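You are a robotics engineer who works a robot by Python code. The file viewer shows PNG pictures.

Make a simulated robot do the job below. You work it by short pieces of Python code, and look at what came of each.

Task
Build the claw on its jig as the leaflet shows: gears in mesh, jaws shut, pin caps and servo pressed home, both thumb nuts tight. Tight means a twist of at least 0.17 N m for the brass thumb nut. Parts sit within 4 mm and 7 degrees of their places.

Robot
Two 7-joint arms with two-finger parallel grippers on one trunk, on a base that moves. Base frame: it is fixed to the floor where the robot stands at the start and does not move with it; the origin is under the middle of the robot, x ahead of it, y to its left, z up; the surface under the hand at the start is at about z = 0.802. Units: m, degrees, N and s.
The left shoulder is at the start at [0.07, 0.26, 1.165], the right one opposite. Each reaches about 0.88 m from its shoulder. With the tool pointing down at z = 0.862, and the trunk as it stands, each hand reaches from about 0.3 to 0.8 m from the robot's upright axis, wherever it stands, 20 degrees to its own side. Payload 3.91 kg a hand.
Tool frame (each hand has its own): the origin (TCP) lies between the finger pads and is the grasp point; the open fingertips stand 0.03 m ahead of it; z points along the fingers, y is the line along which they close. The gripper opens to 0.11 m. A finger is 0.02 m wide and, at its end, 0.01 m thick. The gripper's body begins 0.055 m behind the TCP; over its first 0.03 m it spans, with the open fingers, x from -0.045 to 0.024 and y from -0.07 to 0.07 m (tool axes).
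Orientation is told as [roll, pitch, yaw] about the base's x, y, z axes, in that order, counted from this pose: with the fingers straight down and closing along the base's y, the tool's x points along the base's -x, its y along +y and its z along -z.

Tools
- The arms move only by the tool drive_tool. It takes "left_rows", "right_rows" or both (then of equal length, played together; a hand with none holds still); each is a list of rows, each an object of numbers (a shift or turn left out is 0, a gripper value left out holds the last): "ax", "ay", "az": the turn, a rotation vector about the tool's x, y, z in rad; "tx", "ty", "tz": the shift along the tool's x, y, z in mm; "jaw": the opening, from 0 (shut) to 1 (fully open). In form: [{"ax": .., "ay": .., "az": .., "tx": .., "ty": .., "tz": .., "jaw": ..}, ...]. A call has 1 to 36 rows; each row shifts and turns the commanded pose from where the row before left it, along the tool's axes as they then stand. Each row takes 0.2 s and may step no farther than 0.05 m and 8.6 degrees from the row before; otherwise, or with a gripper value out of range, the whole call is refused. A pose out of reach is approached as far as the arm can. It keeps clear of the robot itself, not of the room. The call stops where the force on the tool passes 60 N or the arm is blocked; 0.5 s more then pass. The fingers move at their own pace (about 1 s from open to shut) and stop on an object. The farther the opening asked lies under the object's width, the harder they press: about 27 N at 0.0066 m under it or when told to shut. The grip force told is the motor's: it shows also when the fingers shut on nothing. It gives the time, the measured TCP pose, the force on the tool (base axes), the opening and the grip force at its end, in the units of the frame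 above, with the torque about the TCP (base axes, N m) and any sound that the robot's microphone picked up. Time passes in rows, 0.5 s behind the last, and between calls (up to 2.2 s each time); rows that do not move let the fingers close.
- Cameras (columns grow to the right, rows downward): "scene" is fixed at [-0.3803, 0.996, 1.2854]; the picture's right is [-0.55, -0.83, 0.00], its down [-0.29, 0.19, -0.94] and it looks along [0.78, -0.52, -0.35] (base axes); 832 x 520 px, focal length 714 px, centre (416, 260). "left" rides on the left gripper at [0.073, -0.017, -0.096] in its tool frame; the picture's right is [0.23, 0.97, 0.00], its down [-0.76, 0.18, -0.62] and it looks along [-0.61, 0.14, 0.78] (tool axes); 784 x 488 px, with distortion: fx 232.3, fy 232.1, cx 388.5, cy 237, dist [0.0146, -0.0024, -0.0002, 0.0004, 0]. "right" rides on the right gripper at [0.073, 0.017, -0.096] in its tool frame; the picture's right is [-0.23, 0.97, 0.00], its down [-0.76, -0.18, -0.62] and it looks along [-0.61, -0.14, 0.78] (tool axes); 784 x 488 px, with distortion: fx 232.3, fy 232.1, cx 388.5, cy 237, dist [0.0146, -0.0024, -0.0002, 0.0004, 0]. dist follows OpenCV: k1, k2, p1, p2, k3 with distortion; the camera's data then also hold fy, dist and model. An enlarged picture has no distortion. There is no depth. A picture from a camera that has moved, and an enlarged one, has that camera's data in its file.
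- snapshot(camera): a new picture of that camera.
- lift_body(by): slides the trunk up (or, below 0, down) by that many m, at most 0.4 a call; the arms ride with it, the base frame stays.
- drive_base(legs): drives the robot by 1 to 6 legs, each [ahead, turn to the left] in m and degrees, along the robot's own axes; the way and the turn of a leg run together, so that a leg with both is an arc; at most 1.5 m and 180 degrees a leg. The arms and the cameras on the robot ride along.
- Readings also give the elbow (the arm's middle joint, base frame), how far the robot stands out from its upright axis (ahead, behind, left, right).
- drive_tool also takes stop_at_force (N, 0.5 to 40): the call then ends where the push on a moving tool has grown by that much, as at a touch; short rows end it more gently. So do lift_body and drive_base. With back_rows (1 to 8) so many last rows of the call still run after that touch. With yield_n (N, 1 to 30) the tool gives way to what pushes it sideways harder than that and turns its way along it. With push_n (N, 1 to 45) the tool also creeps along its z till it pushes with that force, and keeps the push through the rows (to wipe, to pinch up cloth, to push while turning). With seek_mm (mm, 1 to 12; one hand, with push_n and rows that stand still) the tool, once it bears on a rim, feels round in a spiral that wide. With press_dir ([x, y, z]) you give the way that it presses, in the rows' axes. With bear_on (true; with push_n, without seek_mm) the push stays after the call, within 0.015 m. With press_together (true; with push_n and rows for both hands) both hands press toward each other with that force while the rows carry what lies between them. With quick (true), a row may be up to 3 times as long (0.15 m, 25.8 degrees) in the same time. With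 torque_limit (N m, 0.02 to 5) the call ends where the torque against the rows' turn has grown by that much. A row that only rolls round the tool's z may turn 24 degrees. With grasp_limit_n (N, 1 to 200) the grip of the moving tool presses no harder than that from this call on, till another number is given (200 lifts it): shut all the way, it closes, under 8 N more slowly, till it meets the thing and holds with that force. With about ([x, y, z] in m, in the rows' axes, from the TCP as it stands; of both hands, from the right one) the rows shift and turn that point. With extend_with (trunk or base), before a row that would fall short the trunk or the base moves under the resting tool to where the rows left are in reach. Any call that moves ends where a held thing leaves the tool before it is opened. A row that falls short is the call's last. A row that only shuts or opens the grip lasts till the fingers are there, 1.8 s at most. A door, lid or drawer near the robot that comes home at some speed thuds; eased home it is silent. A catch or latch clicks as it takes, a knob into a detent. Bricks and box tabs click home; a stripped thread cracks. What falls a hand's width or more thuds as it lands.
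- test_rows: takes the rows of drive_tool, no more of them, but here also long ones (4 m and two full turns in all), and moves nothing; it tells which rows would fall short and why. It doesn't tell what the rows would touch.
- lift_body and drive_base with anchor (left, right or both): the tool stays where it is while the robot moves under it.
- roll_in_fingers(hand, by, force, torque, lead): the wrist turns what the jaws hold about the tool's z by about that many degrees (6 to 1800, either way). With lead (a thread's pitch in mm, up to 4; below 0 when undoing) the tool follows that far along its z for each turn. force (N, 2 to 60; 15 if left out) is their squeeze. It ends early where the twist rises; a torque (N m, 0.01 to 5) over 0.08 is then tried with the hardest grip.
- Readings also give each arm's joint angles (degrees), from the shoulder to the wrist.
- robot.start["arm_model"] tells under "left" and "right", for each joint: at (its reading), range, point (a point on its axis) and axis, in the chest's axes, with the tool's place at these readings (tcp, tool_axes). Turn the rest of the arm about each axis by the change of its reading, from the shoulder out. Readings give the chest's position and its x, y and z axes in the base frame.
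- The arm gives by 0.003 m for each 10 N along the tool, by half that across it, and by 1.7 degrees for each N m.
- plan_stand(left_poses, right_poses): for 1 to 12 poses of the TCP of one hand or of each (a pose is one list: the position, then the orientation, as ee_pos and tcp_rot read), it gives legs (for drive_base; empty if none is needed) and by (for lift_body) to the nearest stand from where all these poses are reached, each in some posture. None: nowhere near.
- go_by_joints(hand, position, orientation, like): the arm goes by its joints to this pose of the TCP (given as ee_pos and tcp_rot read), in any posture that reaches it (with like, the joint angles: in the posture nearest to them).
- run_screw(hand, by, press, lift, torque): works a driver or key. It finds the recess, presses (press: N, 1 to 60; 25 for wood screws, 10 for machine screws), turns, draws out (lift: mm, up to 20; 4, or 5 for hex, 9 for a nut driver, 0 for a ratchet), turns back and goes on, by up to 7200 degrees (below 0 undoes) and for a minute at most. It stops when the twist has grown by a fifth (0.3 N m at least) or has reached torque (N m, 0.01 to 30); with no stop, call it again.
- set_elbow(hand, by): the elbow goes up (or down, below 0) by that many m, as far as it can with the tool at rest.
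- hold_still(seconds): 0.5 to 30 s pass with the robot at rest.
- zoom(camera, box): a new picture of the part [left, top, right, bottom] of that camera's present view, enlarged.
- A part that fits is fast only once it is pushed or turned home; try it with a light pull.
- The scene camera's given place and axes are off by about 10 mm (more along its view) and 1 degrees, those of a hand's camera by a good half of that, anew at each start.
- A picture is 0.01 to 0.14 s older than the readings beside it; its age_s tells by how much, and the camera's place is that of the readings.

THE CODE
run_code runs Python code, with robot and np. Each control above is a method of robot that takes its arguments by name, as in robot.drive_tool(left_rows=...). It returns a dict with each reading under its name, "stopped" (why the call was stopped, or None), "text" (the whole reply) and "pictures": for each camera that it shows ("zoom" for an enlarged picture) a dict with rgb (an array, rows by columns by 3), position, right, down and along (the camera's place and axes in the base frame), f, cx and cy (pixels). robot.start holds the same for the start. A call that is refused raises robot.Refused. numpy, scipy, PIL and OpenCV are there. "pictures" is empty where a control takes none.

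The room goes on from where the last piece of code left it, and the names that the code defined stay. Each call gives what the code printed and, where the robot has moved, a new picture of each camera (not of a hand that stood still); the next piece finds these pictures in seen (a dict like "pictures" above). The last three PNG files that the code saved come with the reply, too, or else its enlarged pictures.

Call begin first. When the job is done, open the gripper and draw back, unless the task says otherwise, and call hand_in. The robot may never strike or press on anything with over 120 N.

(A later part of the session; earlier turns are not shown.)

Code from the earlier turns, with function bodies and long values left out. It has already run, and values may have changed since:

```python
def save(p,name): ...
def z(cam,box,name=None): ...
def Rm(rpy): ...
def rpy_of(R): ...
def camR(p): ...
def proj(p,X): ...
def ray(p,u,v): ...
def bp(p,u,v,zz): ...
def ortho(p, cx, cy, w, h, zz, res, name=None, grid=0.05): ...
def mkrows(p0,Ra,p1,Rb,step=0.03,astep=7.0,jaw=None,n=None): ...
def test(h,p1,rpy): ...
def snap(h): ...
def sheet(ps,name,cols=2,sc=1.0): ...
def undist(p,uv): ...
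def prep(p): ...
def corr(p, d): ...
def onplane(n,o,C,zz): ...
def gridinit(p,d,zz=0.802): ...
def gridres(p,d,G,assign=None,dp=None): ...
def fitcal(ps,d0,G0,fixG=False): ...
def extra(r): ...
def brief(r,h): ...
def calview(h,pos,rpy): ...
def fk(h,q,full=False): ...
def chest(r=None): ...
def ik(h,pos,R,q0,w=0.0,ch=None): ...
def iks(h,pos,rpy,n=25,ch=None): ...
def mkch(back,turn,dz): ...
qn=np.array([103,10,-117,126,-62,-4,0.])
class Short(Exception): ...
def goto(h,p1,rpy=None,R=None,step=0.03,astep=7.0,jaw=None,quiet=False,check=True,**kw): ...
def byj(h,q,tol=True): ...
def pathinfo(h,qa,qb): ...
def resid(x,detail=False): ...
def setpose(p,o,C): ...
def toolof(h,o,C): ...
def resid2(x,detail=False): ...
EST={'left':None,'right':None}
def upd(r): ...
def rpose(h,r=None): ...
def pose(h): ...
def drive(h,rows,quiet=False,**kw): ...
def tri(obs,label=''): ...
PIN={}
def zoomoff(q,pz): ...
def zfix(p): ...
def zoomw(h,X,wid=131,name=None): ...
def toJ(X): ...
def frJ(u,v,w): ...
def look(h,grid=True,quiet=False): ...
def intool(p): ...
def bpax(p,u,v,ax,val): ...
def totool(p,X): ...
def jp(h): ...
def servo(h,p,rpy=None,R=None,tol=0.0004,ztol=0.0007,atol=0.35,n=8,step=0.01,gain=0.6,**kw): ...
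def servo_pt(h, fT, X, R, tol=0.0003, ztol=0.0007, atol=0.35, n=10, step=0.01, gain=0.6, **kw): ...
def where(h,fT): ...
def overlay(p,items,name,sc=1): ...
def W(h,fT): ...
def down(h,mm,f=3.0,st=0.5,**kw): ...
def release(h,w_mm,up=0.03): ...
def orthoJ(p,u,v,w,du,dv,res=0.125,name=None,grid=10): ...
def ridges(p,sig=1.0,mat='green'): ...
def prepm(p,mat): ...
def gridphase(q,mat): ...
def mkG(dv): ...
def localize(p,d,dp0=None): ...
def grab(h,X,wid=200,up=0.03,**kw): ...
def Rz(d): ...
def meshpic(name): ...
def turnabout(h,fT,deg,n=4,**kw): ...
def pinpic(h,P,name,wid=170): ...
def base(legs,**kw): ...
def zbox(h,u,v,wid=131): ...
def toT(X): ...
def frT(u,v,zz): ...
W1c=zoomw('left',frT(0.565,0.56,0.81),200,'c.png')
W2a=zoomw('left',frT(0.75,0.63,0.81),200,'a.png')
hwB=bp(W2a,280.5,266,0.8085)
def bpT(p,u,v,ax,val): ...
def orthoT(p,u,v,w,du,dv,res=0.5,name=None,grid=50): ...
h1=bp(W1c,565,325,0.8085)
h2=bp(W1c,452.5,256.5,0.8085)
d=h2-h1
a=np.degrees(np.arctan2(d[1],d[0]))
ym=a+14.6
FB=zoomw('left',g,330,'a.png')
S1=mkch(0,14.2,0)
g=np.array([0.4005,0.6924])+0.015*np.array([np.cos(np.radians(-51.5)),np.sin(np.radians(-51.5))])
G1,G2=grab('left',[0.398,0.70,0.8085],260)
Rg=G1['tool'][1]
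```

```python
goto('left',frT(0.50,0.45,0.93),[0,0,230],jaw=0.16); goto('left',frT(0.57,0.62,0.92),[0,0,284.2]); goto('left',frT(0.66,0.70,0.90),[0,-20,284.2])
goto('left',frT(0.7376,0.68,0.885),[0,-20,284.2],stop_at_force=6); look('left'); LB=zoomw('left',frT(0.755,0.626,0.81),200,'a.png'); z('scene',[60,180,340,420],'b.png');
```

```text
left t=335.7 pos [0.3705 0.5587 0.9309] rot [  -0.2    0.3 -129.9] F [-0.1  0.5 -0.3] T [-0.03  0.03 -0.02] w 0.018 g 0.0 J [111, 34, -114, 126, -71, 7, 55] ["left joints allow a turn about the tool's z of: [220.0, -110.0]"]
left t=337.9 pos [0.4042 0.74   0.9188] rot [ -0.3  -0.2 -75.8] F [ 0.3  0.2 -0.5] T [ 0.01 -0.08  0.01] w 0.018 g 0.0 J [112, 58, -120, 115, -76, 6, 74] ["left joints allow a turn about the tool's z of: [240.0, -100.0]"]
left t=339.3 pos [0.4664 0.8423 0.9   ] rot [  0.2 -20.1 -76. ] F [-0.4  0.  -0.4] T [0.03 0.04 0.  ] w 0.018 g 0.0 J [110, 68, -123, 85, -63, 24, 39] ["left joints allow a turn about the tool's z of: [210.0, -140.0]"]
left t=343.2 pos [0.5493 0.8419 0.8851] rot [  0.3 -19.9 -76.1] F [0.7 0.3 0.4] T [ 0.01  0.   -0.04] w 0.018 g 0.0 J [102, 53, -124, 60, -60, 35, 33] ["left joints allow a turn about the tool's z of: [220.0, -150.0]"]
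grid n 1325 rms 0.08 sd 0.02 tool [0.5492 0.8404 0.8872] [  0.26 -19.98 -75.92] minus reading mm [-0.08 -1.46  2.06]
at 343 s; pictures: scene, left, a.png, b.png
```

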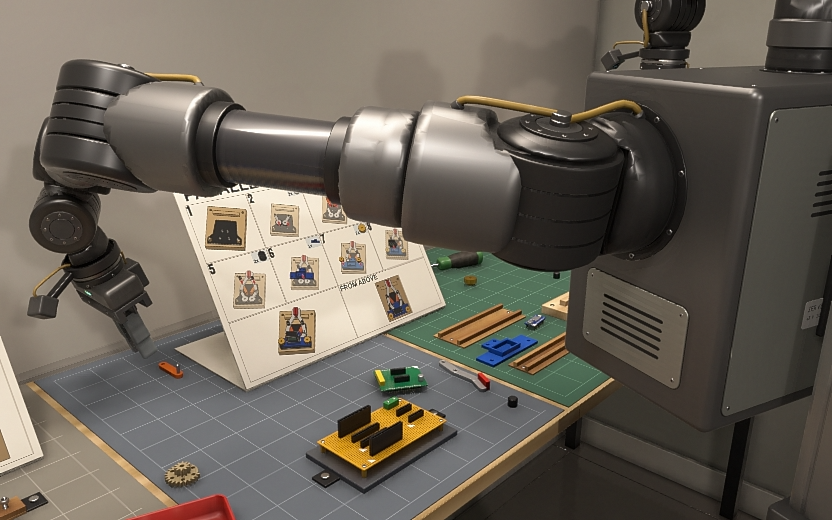

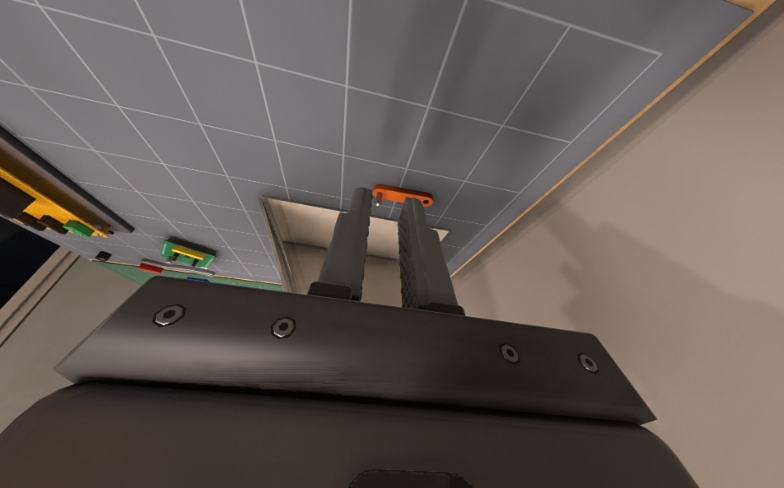

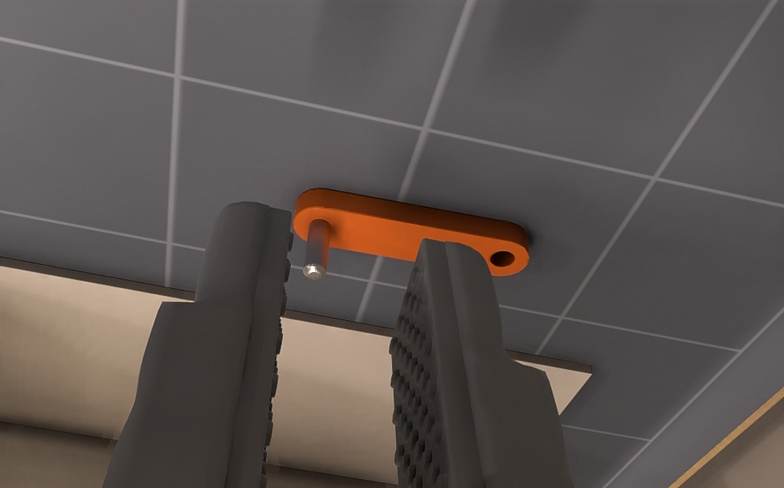

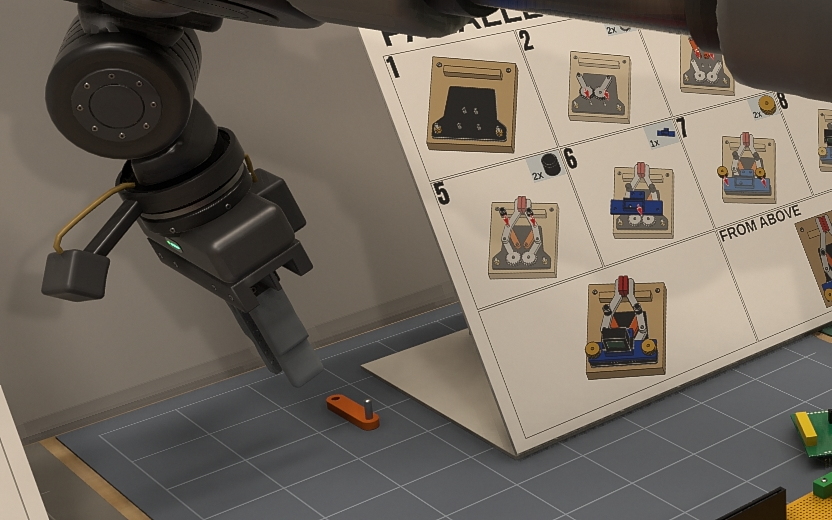

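```python
pwB=tri([(W2a,402,215),(LB,314,272)]); print(toT(pwB),toT(tri([(W2a,280.5,266),(LB,502,259)])))
RT=Rm([0,-30,284.2]); tip=np.r_[pwB[:2],0.8025+0.0108]; tcp=tip-RT[:,2]*0.03
goto('left',tcp-RT[:,2]*0.03,R=RT,stop_at_force=5); look('left')
servo('left',tcp-RT[:,2]*0.018,R=RT,tol=0.001)
z('scene',[60,180,340,420],'b.png'); zoomw('left',pwB,200,'a.png');
```

```text
[0.5619 0.7872 0.8215] err px [0. 0.]
 [0.6022 0.7988 0.8085] err px [0.8 0.8]
[0.7379 0.6253 0.8215] [0.7798 0.6267 0.8085]
left t=345.0 pos [0.5551 0.8168 0.8621] rot [ -0.3 -29.7 -75.8] F [ 0.2 -0.5  0. ] T [-0.01 -0.02  0.01] w 0.018 g 0.1 J [95, 54, -118, 59, -53, 41, 34] ["left joints allow a turn about the tool's z of: [220.0, -160.0]"]
grid n 870 rms 0.07 sd 0.04 tool [0.554  0.8159 0.8634] [ -0.27 -29.66 -75.81] minus reading mm [-1.1  -0.92  1.27]
servo 3 err mm [ 0.77 -0.37  0.05] deg [-0.   -0.15 -0.13] F [0.0, -0.2, -0.8] w 0.018
at 348 s; pictures: scene, left, b.png, a.png
```

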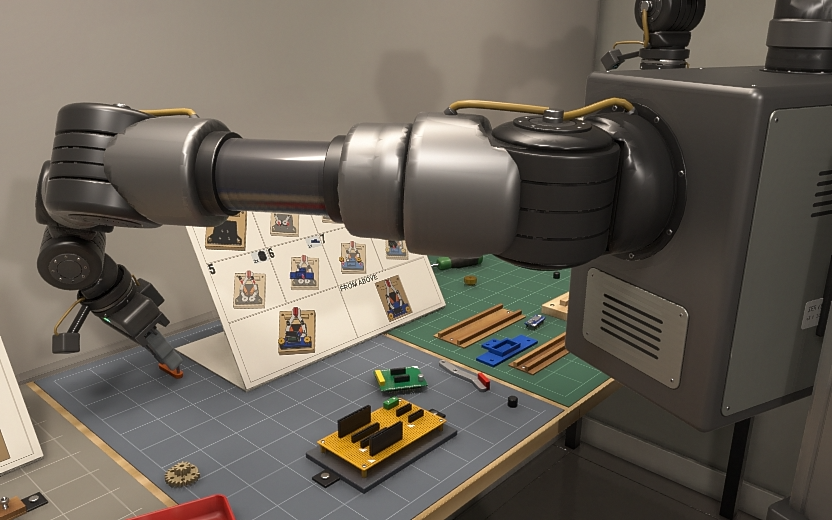

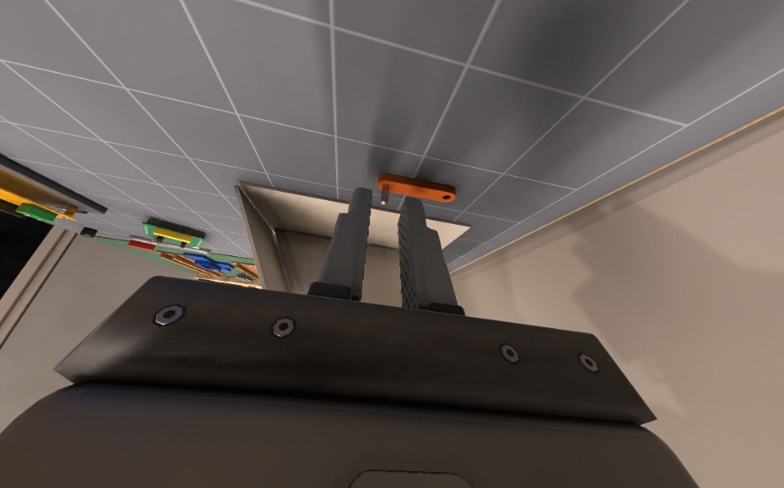

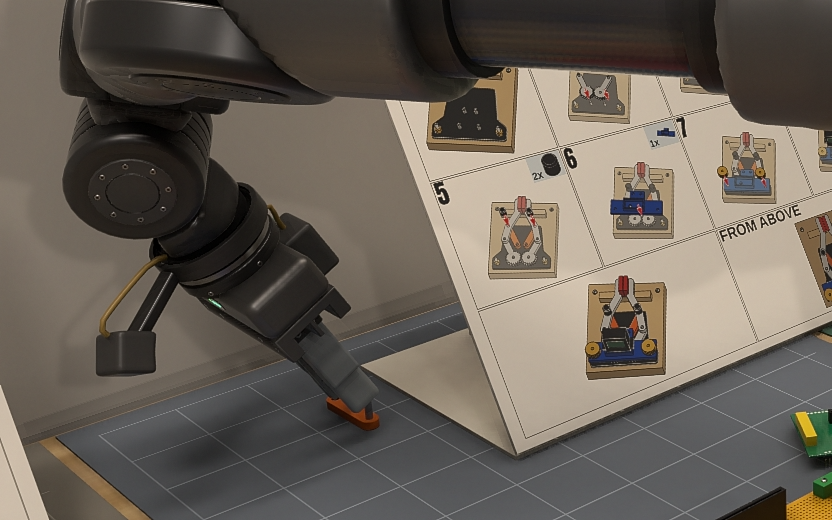

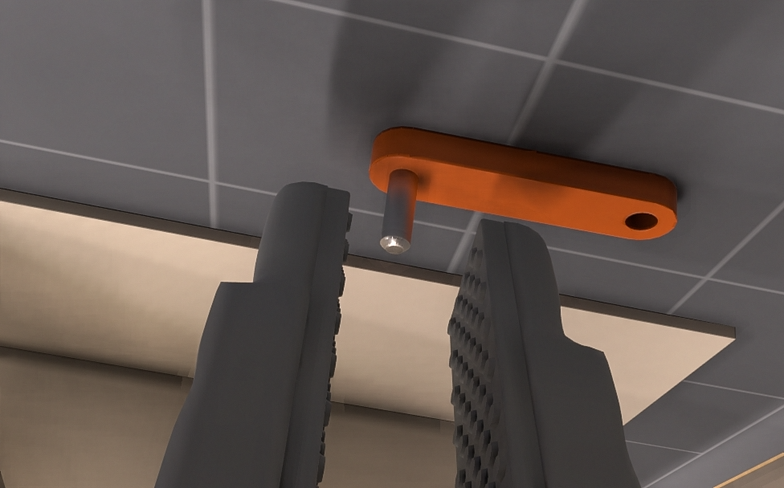

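```python
goto('left',tcp-RT[:,2]*0.003,R=RT,step=0.002,stop_at_force=3); look('left')
servo('left',tcp,R=RT,tol=0.0008,step=0.002)
G1,G2=grab('left',pwB*0.5+hwB*0.5,200,up=0.012)
```

```text
left t=349.7 pos [0.5588 0.8029 0.8416] rot [ -0.8 -29.9 -75.6] F [ 0.  -0.1  0.1] T [-0.01 -0.03  0.01] w 0.018 g 0.0 J [91, 53, -117, 58, -51, 40, 35] ["left joints allow a turn about the tool's z of: [230.0, -160.0]"]
grid n 922 rms 0.07 sd 0.03 tool [0.5583 0.8034 0.8417] [ -0.66 -30.02 -75.59] minus reading mm [-0.47  0.55  0.12]
servo 2 err mm [-0.62  0.12  0.27] deg [-0.04 -0.07  0.33] F [-0.3, -1.2, -0.5] w 0.018
left t=352.2 pos [0.5587 0.8023 0.8382] rot [  0.  -30.1 -76. ] F [-1.  -0.6  0.4] T [-0.01 -0.02 -0.02] w 0.0035 g 27.1 J [91, 53, -116, 59, -50, 39, 36] ["left joints allow a turn about the tool's z of: [230.0, -160.0]"]
grid n 700 rms 0.07 sd 0.02 tool [0.558  0.802  0.8392] [  0.06 -30.06 -76.02] minus reading mm [-0.71 -0.34  1.01]
left t=353.2 pos [0.5568 0.801  0.8503] rot [  0. -30. -76.] F [0.4 0.  0.7] T [-0.01  0.   -0.05] w 0.0035 g 27.3 J [93, 54, -118, 61, -50, 39, 37] ["left joints allow a turn about the tool's z of: [220.0, -160.0]"]
grid n 694 rms 0.06 sd 0.04 tool [0.5573 0.8007 0.8513] [  0.07 -30.02 -76.02] minus reading mm [ 0.52 -0.27  1.  ]
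at 353 s; pictures: scene, left, a.png, b.png
```

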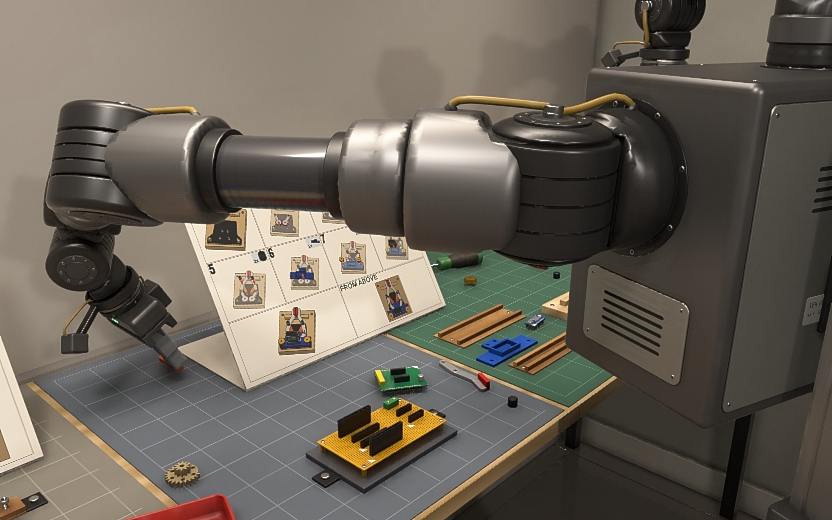

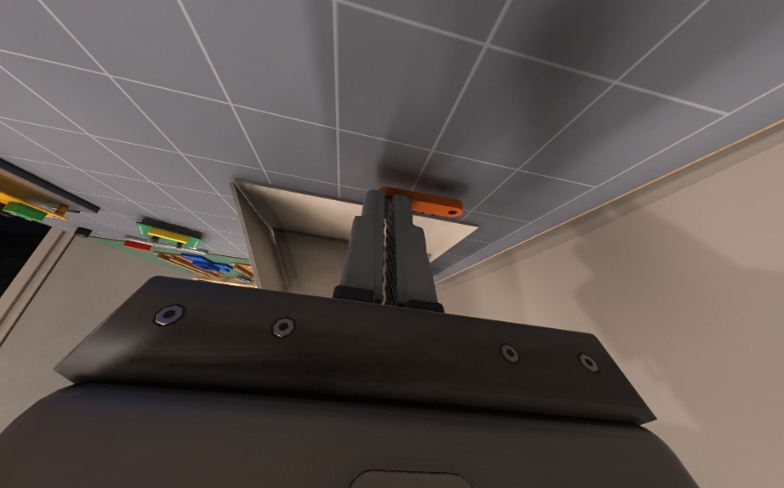

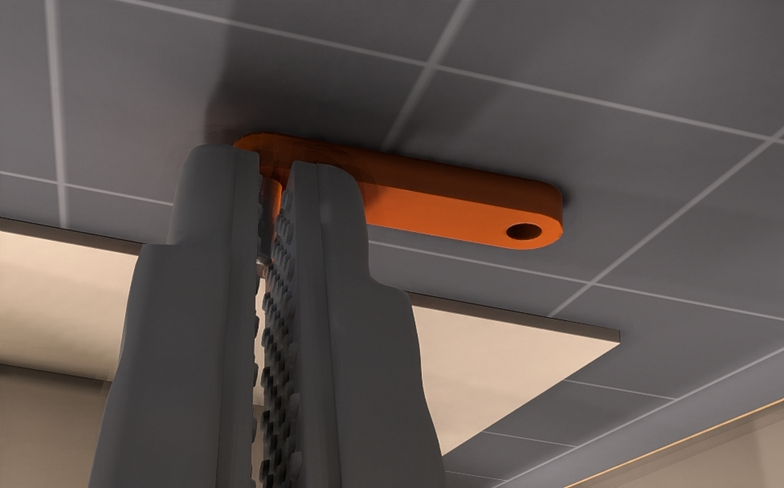

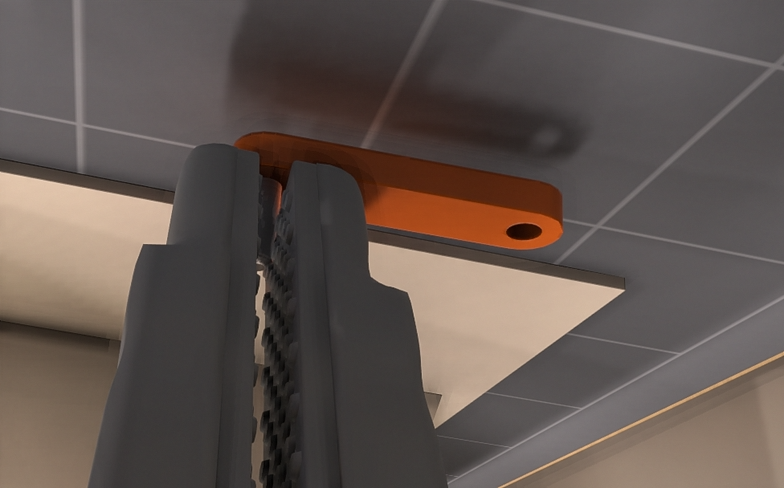

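```python
Rg=G1['tool'][1]
goto('left',frT(0.735,0.675,0.865),R=Rg,step=0.015); goto('left',frT(0.55,0.665,0.865),R=Rg,step=0.02); look('left')
servo('left',frT(0.55,0.665,0.846),R=Rg,tol=0.001)
down('left',9,f=2.5); print(EST['left'][0])
drive('left',[dict(jaw=0.16)]); tp,tR=pose('left'); goto('left',tp-tR[:,2]*0.04,R=tR,step=0.005)
goto('left',frT(0.54,0.65,0.90),[0,0,270]); goto('left',frT(0.535,0.65,0.885),[0,0,195],jaw=0.2); look('left'); L2=zoomw('left',frT(0.57,0.65,0.81),200,'a.png')
```

```text
left t=354.3 pos [0.5472 0.8354 0.8645] rot [  0.  -30.1 -75.9] F [-0.8 -0.3  0.5] T [0.01 0.01 0.02] w 0.0035 g 27.2 J [95, 55, -121, 58, -52, 43, 32] ["left joints allow a turn about the tool's z of: [220.0, -160.0]"]
left t=356.8 pos [0.3728 0.7792 0.8642] rot [  0.  -30.1 -75.9] F [0.2 0.4 0.6] T [-0.02  0.   -0.01] w 0.0035 g 26.8 J [96, 83, -111, 110, -53, 16, 48] ["left joints allow a turn about the tool's z of: [220.0, -120.0]"]
grid n 1660 rms 0.09 sd 0.01 tool [0.3718 0.7799 0.8653] [  0.05 -30.15 -75.99] minus reading mm [-0.97  0.67  1.14]
servo 4 err mm [0.5  0.01 0.13] deg [-0.07 -0.01  0.01] F [-0.1, -0.2, -0.5] w 0.0035
left t=363.4 pos [0.3689 0.7799 0.8378] rot [  0.  -30.1 -75.9] F [-0.9 -0.2  1. ] T [-0.01 -0.01 -0.01] w 0.0035 g 27.3 J [91, 82, -112, 108, -49, 15, 46] ["left joints allow a turn about the tool's z of: [220.0, -120.0]", "stopped in row 18 (left hand): the force on the tool changed by as much as was asked; the commanded pose now lies on the row's line, as far along as the tool got"]
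[0.3696 0.7793 0.8389]
left t=363.9 pos [0.3689 0.7801 0.8376] rot [  0.  -30.1 -75.9] F [-1.2  0.2 -0.1] T [ 0.05  0.02 -0.01] w 0.0178 g 0.0 J [91, 82, -112, 108, -49, 15, 46] ["left joints allow a turn about the tool's z of: [220.0, -120.0]"]
left t=365.9 pos [0.3658 0.7982 0.8734] rot [  0.1 -30.1 -76. ] F [0.1 0.5 1.1] T [-0.04 -0.03  0.01] w 0.0178 g 0.0 J [95, 85, -109, 109, -56, 18, 45] ["left joints allow a turn about the tool's z of: [210.0, -120.0]"]
left t=367.3 pos [0.363  0.7626 0.9   ] rot [  0.1   0.4 -90.1] F [-0.1 -0.6 -0.4] T [0.01 0.03 0.01] w 0.0178 g 0.0 J [109, 66, -115, 122, -79, 2, 59] ["left joints allow a turn about the tool's z of: [230.0, -110.0]"]
left t=370.0 pos [0.3587 0.7611 0.8836] rot [  -0.2   -0.3 -165.1] F [-0.1  0.4  0. ] T [ 0.03  0.03 -0.01] w 0.0218 g 0.1 J [111, 65, -122, 122, -75, 1, -15] ["left joints allow a turn about the tool's z of: [150.0, -180.0]"]
grid n 1623 rms 0.11 sd 0.02 tool [0.3587 0.7609 0.8844] [  -0.17   -0.3  -165.05] minus reading mm [ 0.01 -0.21  0.78]
at 370 s; pictures: scene, left, a.png
```

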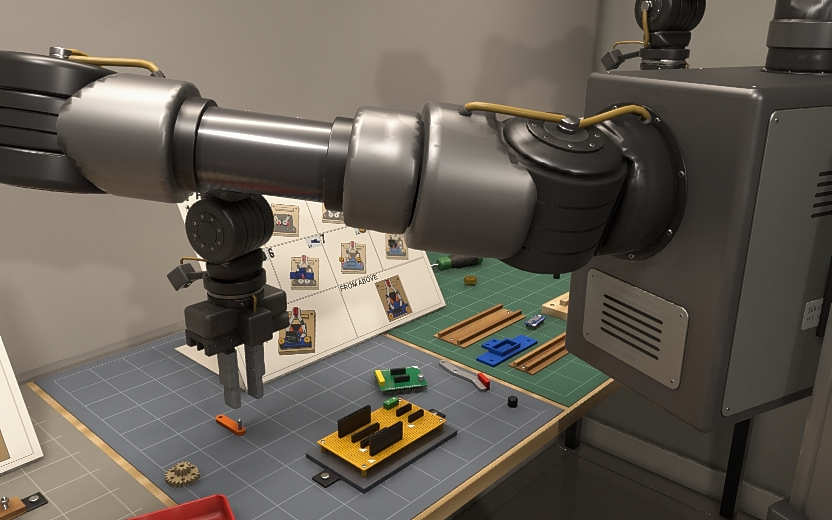

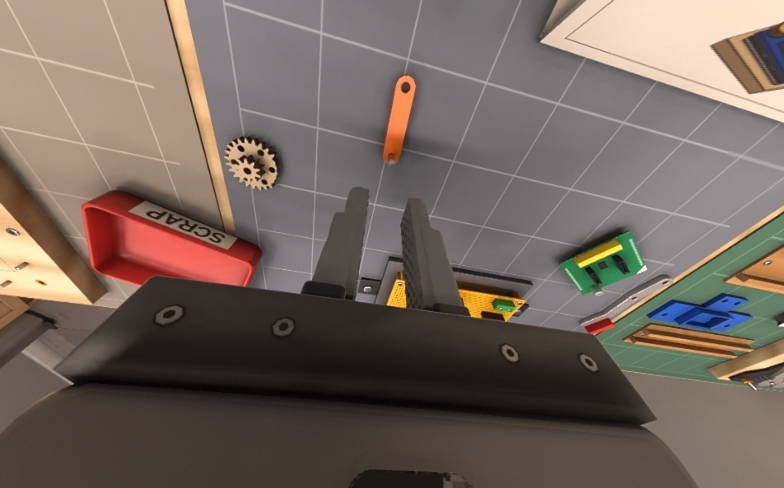

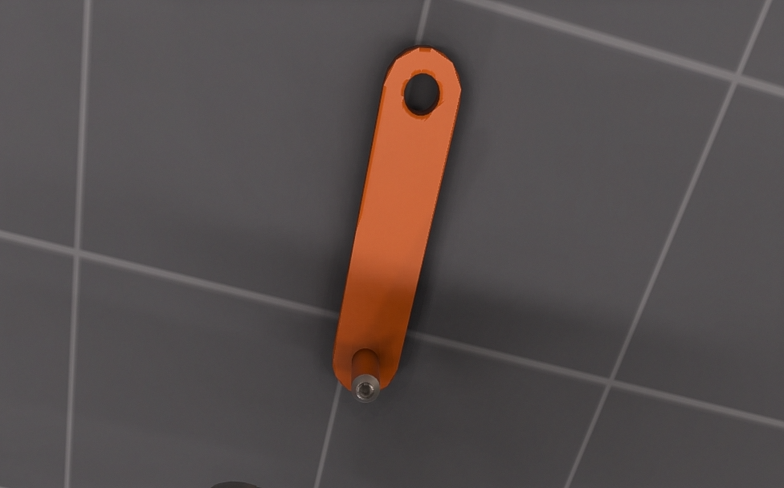

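```python
hw=bp(L2,422,94,0.8085); pw=bp(L2,365.5,390,0.822); d=(pw-hw)[:2]; yw=np.degrees(np.arctan2(d[1],d[0])); print(yw,np.linalg.norm(d))
g=hw[:2]+d/np.linalg.norm(d)*0.0385
servo('left',[*g,0.857],[0,0,yw],tol=0.001)
servo('left',[*g,0.8338],[0,0,yw],step=0.004,tol=0.0007)
G1,G2=grab('left',hw*0.6+pw*0.4,190)
```

```text
-164.1323777877215 0.042094940606458964
servo 2 err mm [-0.42 -0.54  0.34] deg [-0.22 -0.1   0.12] F [-0.3, -0.7, -0.3] w 0.0218
servo 6 err mm [-0.49 -0.34 -0.35] deg [ 0.17 -0.21  0.18] F [-0.3, 0.0, 0.5] w 0.0218
left t=377.3 pos [0.3759 0.766  0.8335] rot [  -0.1    0.2 -164. ] F [-0.4 -0.7 -0.2] T [ 0.01 -0.02 -0.01] w 0.0111 g 27.6 J [102, 63, -123, 115, -67, -5, -20] ["left joints allow a turn about the tool's z of: [150.0, -190.0]"]
grid n 866 rms 0.09 sd 0.02 tool [0.3761 0.7655 0.8333] [  -0.08    0.32 -163.92] minus reading mm [ 0.17 -0.48 -0.16]
left t=379.1 pos [0.3762 0.7642 0.8624] rot [  -0.1    0.2 -164. ] F [0.  0.4 0.1] T [ 0.01 -0.02  0.03] w 0.0111 g 27.1 J [106, 64, -121, 117, -72, -2, -18] ["left joints allow a turn about the tool's z of: [150.0, -190.0]"]
grid n 1336 rms 0.11 sd 0.02 tool [0.3759 0.7648 0.8639] [  -0.08    0.37 -163.93] minus reading mm [-0.29  0.58  1.46]
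at 379 s; pictures: scene, left, a.png, b.png
```

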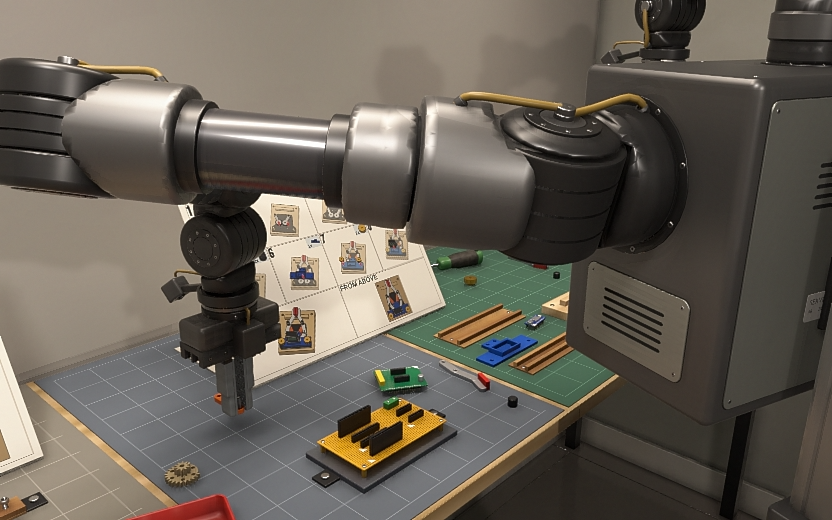

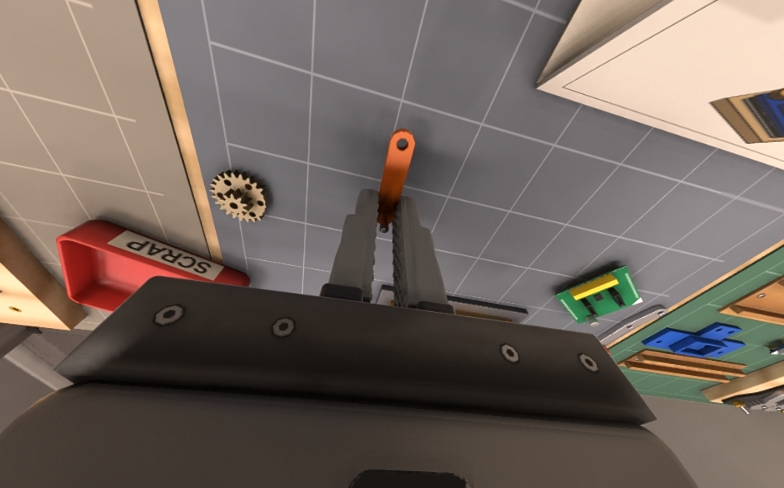

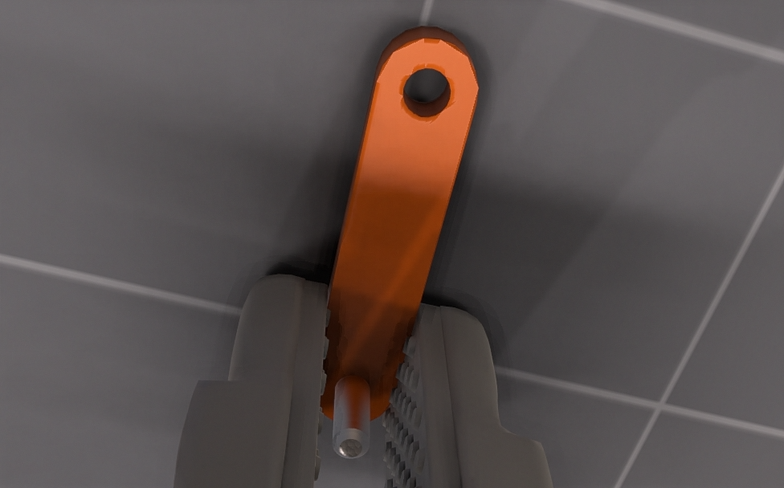

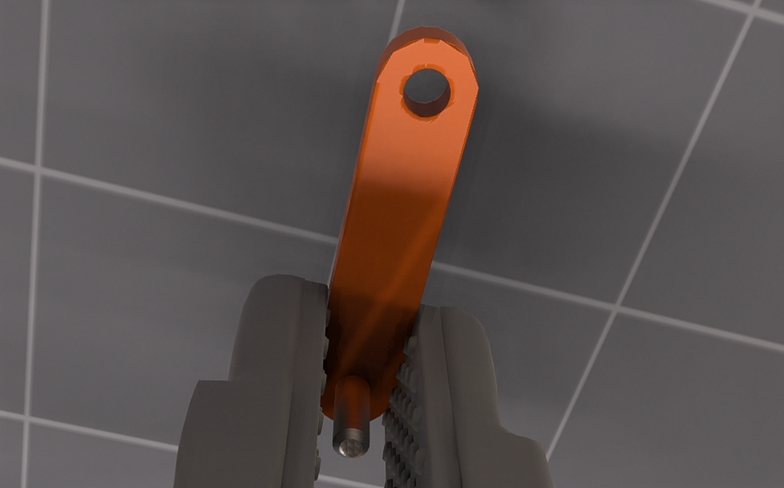

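```python
hw=bp(G1,427,92.5,0.8085); pw=bp(G1,350.5,448,0.822); d=pw-hw; a0=np.degrees(np.arctan2(d[1],d[0])); print(np.linalg.norm(d[:2]),a0)
hTt=totool(G1,hw); hB=totool(G1,hw-[0,0,0.006]); pT=totool(G1,pw); print(hTt*1e3)
RL=Rz(14.27+24.4-a0)@G1['tool'][1]; print(rpy_of(RL))
goto('left',frT(0.52,0.60,0.94),[0,0,190]); goto('left',[0.361,0.599,1.12],[0,0,144])
r=base([[0,104]]); hd=r['robot x, y, heading'][2]
```

```text
0.04242976285038345 -163.94657029362818
[38.7859 -0.0347 25.0591]
[-0.0839  0.3175 38.6935]
left t=380.3 pos [0.3563 0.7097 0.9396] rot [  -0.1    0.1 -170.1] F [-0.9  0.7 -0.1] T [-0.03  0.01 -0.02] w 0.0111 g 26.9 J [119, 58, -122, 128, -76, 8, -8] ["left joints allow a turn about the tool's z of: [160.0, -180.0]"]
left t=382.4 pos [0.3649 0.6005 1.1209] rot [  0.3  -0.1 143.9] F [-0.3 -0.1  0. ] T [0.02 0.01 0.01] w 0.0111 g 27.0 J [144, 37, -122, 123, -71, 37, -41] ["left joints allow a turn about the tool's z of: [130.0, -210.0]"]
[-0.0805, 0.368, 99.3] [0.518, 0.284, 0.547, 0.511] []
at 387 s; pictures: scene, right, left
```

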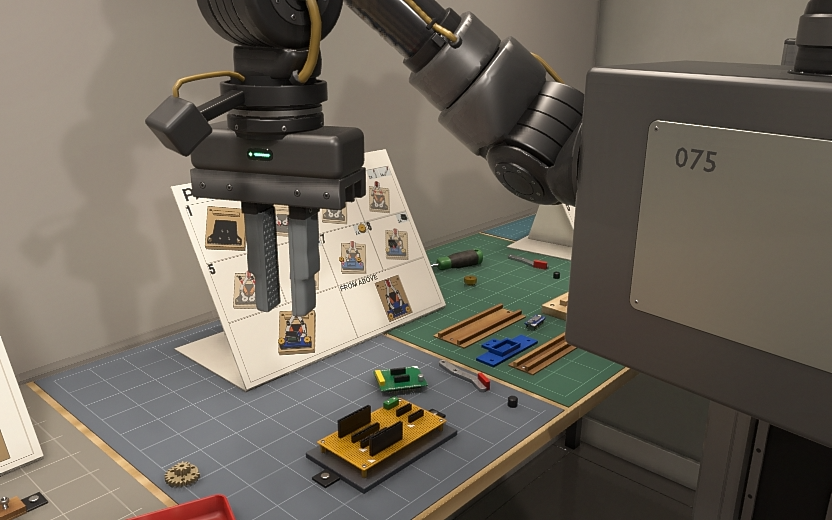

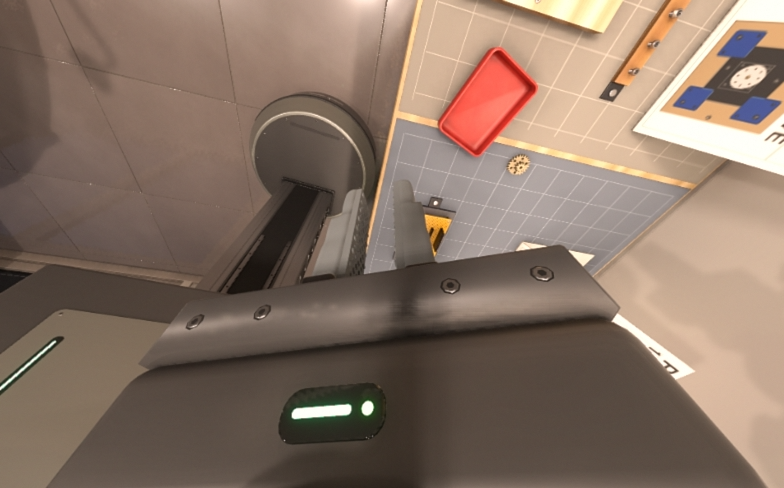

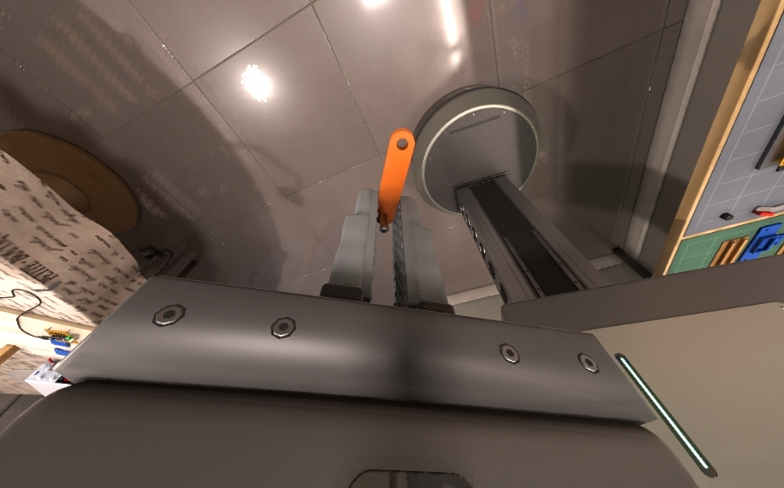

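```python
r=base([[-0.376,0]]); hd=r['robot x, y, heading'][2]; r=base([[0,14.2-hd]]); print(toT(np.r_[r['robot x, y, heading'][:2],0]))
look('left'); look('right')
for h,n,pos,rpy in (('left','link',frJ(65,25,52),[0,0,39]),('left','fingR',frJ(82,-20,58),[0,0,41]),('right','fingL',frJ(82,20,58),[0,0,-12]),('right','fingA',[0.674,0.027,0.834],[0,0,180]),('left','capB',frT(0.34,0.385,0.834),[0,0,194]),('left','nutA',[0.64,0.21,0.84],[0,0,194]),('right','nutB',[0.5935,-0.239,0.84],[0,0,100])):
    q_,e,m=ik(h,pos,Rm(rpy),qn,1.0); print(n,np.round(q_),round(e,2),round(m))
```

```text
[-0.02, -0.0036, 99.2] [0.517, 0.284, 0.547, 0.51] []
[-0.0225, -0.0044, 14.6] [0.518, 0.284, 0.548, 0.51] []
[-0.0229  0.0013  0.    ]
grid n 2954 rms 0.11 sd 0.05 tool [0.3157 0.3677 1.1216] [  0.48  -0.02 164.22] minus reading mm [-0.   -1.72  1.37]
grid n 4147 rms 0.11 sd 0.04 tool [ 0.4442 -0.1053  1.1205] [  -0.08    0.07 -134.99] minus reading mm [ 1.21 -0.89  1.66]
link [ 102.   -0. -117.  105.  -61.    5. -143.] 0.0 23
fingR [ 102.   -7. -116.   95.  -61.   10. -143.] 0.0 16
fingL [ 102.   -6. -117.   96.  -61.    9. -142.] 0.0 17
fingA [  91.   -3. -128.   34.  -67.   31.  -32.] 0.01 17
capB [ 100.   61. -121.  130.  -69.  -11.  -25.] 0.0 14
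nutA [  90.  -19. -147.   24.  -54.   49.  -30.] 16.96 0
nutB [  99.   45. -119.   93.  -67.    5.   52.] 0.0 17
at 394 s; pictures: scene, right, left
```

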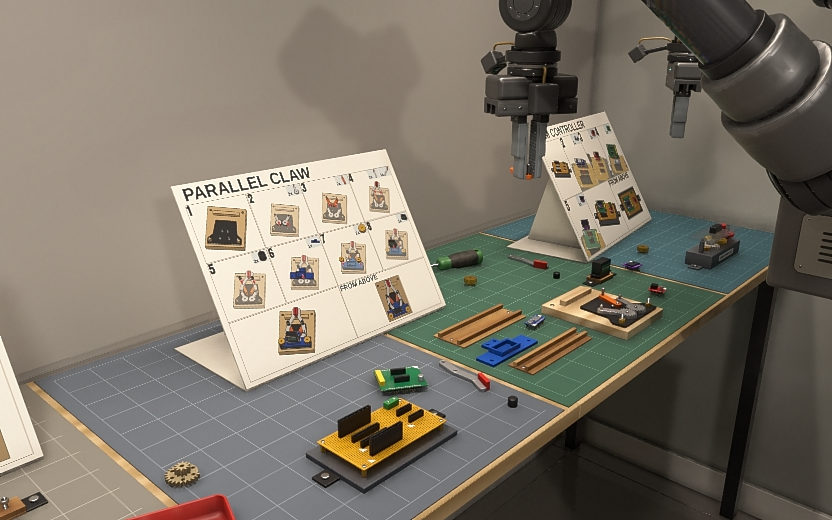

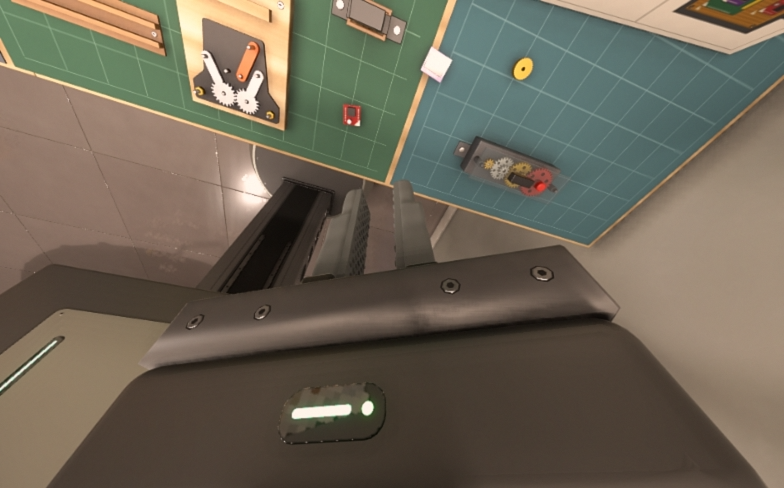

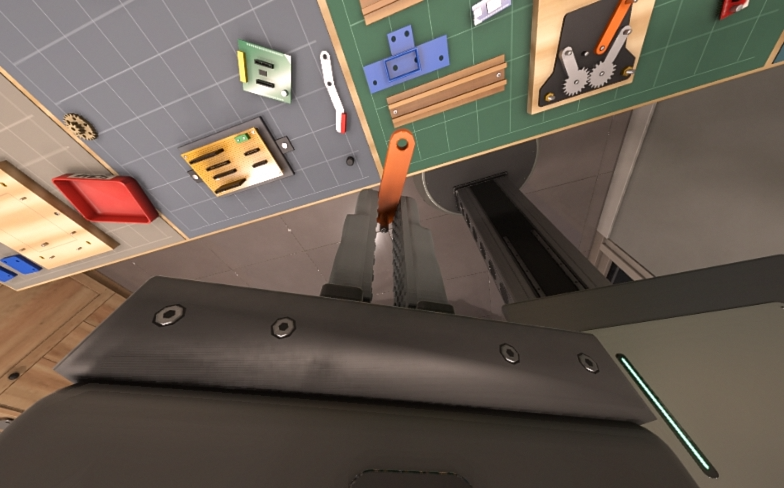

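```python
PARK={'left':(frT(0.42,0.28,1.0),[0,0,150]),'right':(frT(0.42,-0.28,1.0),[0,0,-130])}
goto('right',*PARK['right'])
goto('left',frT(0.42,0.15,0.97),[0,0,100]); goto('left',frJ(65,25,90),R=RL); look('left')
servo_pt('left',hB,frJ(30,8.92,42),RL,tol=0.0008)
servo_pt('left',hB,frJ(30,8.92,29.5),RL,step=0.003)
pinpic('left',PIN['lL'],'a.png',220);
```

```text
right t=395.6 pos [ 0.4758 -0.1677  1.0005] rot [  -0.2    0.  -129.8] F [-0.7 -0.5  0.7] T [ 0.    0.01 -0.01] w 0.018 g 0.1 J [126, 41, -122, 126, -69, 18, -45] ["right joints allow a turn about the tool's z of: [210.0, -130.0]"]
left t=398.1 pos [0.3704 0.2483 0.9688] rot [  0.    0.2 100.1] F [ 0.6  1.  -0.3] T [0.01 0.01 0.02] w 0.0111 g 27.1 J [122, 18, -122, 121, -57, 16, -85] ["left joints allow a turn about the tool's z of: [90.0, -260.0]"]
left t=400.3 pos [0.4013 0.1301 0.8919] rot [ 0.   0.3 38.6] F [ 0.5 -0.2 -0.6] T [ 0.    0.01 -0.03] w 0.0111 g 26.9 J [113, -3, -124, 108, -50, 12, -139] ["left joints allow a turn about the tool's z of: [40.0, -310.0]"]
grid n 3320 rms 0.13 sd 0.01 tool [0.401  0.131  0.8922] [ 0.06  0.23 38.62] minus reading mm [-0.33  0.94  0.35]
servo_pt 2 err mm(J) [-0.36 -0.04  0.22] deg [ 0.02 -0.07  0.06] F [0.0, 0.1, 0.3]
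servo_pt 1 err mm(J) [-0.28  0.04  0.13] deg [ 0.03 -0.08  0.07] F [-1.1, 0.9, -0.1]
at 403 s; pictures: scene, right, left, a.png
```

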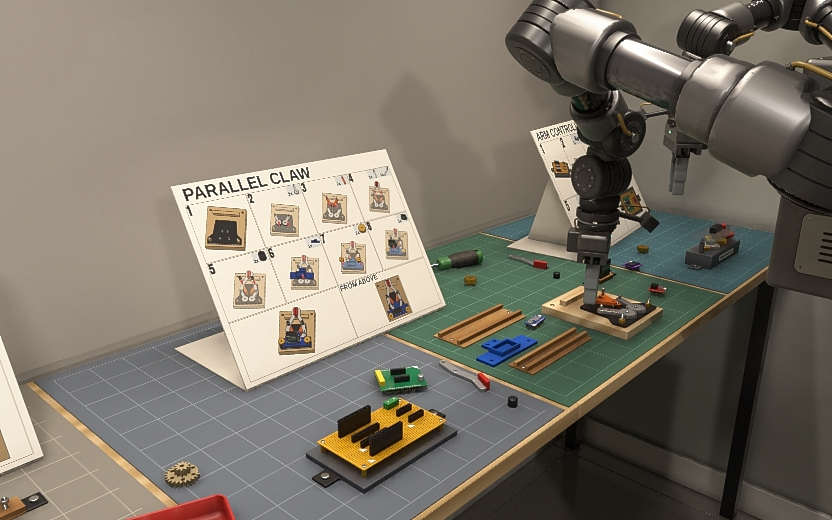

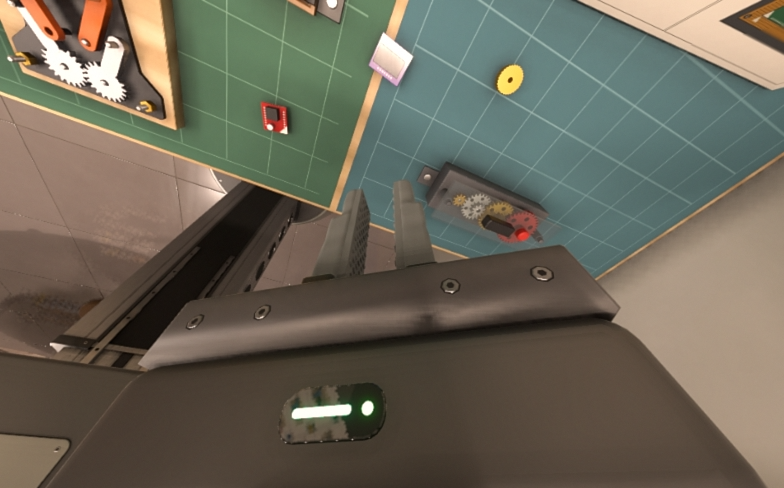

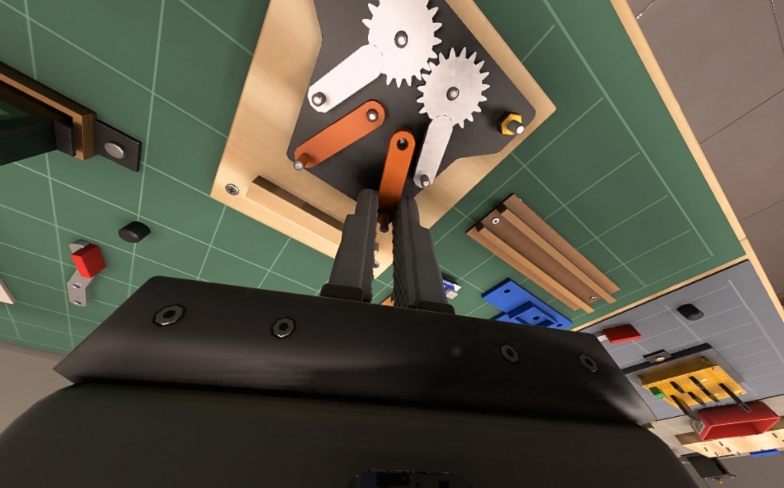

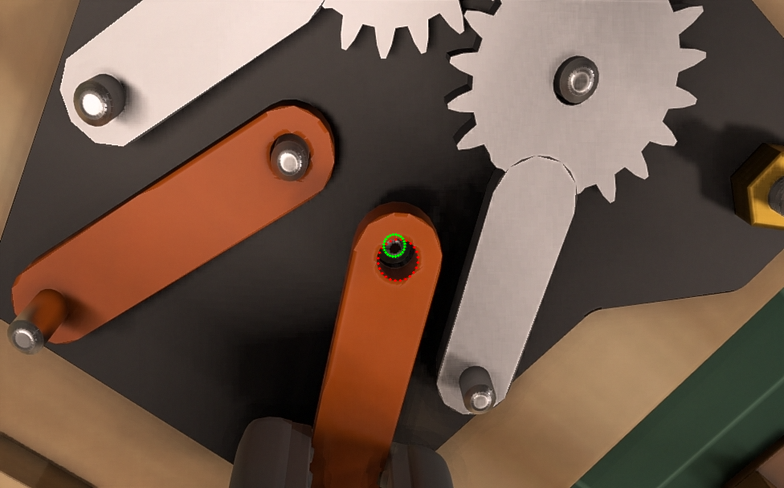

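```python
down('left',3.5); print(where('left',hB))
down('left',8); w=where('left',hB); print(w,where('left',pT))
assert w[2]<20.8
release('left',18,0.035)
goto('left',frJ(80,10,100),[0,0,25],jaw=0.5); look('left'); M1=zoomw('left',frJ(45,0,30),260,'a.png')
goto('left',frJ(60,0,100),[0,0,110]);goto('left',frJ(70,0,100),[0,0,194]); look('left'); M2=zoomw('left',frJ(55,0,30),220,'b.png')
```

```text
left t=404.7 pos [0.3998 0.1317 0.8596] rot [-0.1  0.1 38.8] F [ 0.4  0.4 -0.1] T [-0.05  0.04 -0.04] w 0.0111 g 26.7 J [109, -4, -126, 106, -50, 8, -139] ["left joints allow a turn about the tool's z of: [40.0, -320.0]"]
[30.29  9.55 27.23]
left t=408.5 pos [0.4014 0.1304 0.853 ] rot [-0.1  0.1 38.8] F [0.9 0.1 1.4] T [-0.02  0.06 -0.01] w 0.0111 g 27.1 J [108, -4, -126, 106, -50, 8, -140] ["left joints allow a turn about the tool's z of: [40.0, -320.0]", "stopped in row 17 (left hand): the force on the tool changed by as much as was asked; the commanded pose now lies on the row's line, as far along as the tool got"]
[29.8   9.04 19.99] [68.41 26.61 39.51]
left t=411.6 pos [0.3999 0.1315 0.8888] rot [-0.1  0.1 38.7] F [-0.4  0.5  0.7] T [ 0.   -0.01 -0.01] w 0.018 g 0.1 J [112, -3, -124, 108, -51, 11, -139] ["left joints allow a turn about the tool's z of: [40.0, -310.0]"]
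left t=412.5 pos [0.4195 0.119  0.9029] rot [ 0.1  0.2 24.7] F [-0.5  0.8  0.2] T [-0.01  0.    0.  ] w 0.055 g 0.1 J [114, -5, -124, 103, -50, 16, -154] ["left joints allow a turn about the tool's z of: [20.0, -330.0]"]
grid n 3401 rms 0.13 sd 0.01 tool [0.4194 0.1193 0.903 ] [ 0.08  0.16 24.66] minus reading mm [-0.11  0.34  0.06]
left t=415.6 pos [0.4006 0.1052 0.9018] rot [ -0.1  -0.4 110.1] F [ 0.  -0.1  0.5] T [ 0.02  0.02 -0.02] w 0.055 g 0.0 J [108, -3, -113, 105, -62, 11, -68] ["left joints allow a turn about the tool's z of: [110.0, -240.0]"]
left t=418.4 pos [0.4122 0.1065 0.9037] rot [   0.5    0.1 -165.9] F [-0.5 -0.3 -0.6] T [-0.02  0.02  0.01] w 0.055 g 0.0 J [104, -2, -109, 102, -68, 9, 13] ["left joints allow a turn about the tool's z of: [200.0, -160.0]"]
grid n 3669 rms 0.16 sd 0.01 tool [0.4113 0.1071 0.904 ] [   0.38    0.22 -165.85] minus reading mm [-0.91  0.55  0.35]
at 418 s; pictures: scene, left, a.png, b.png
```

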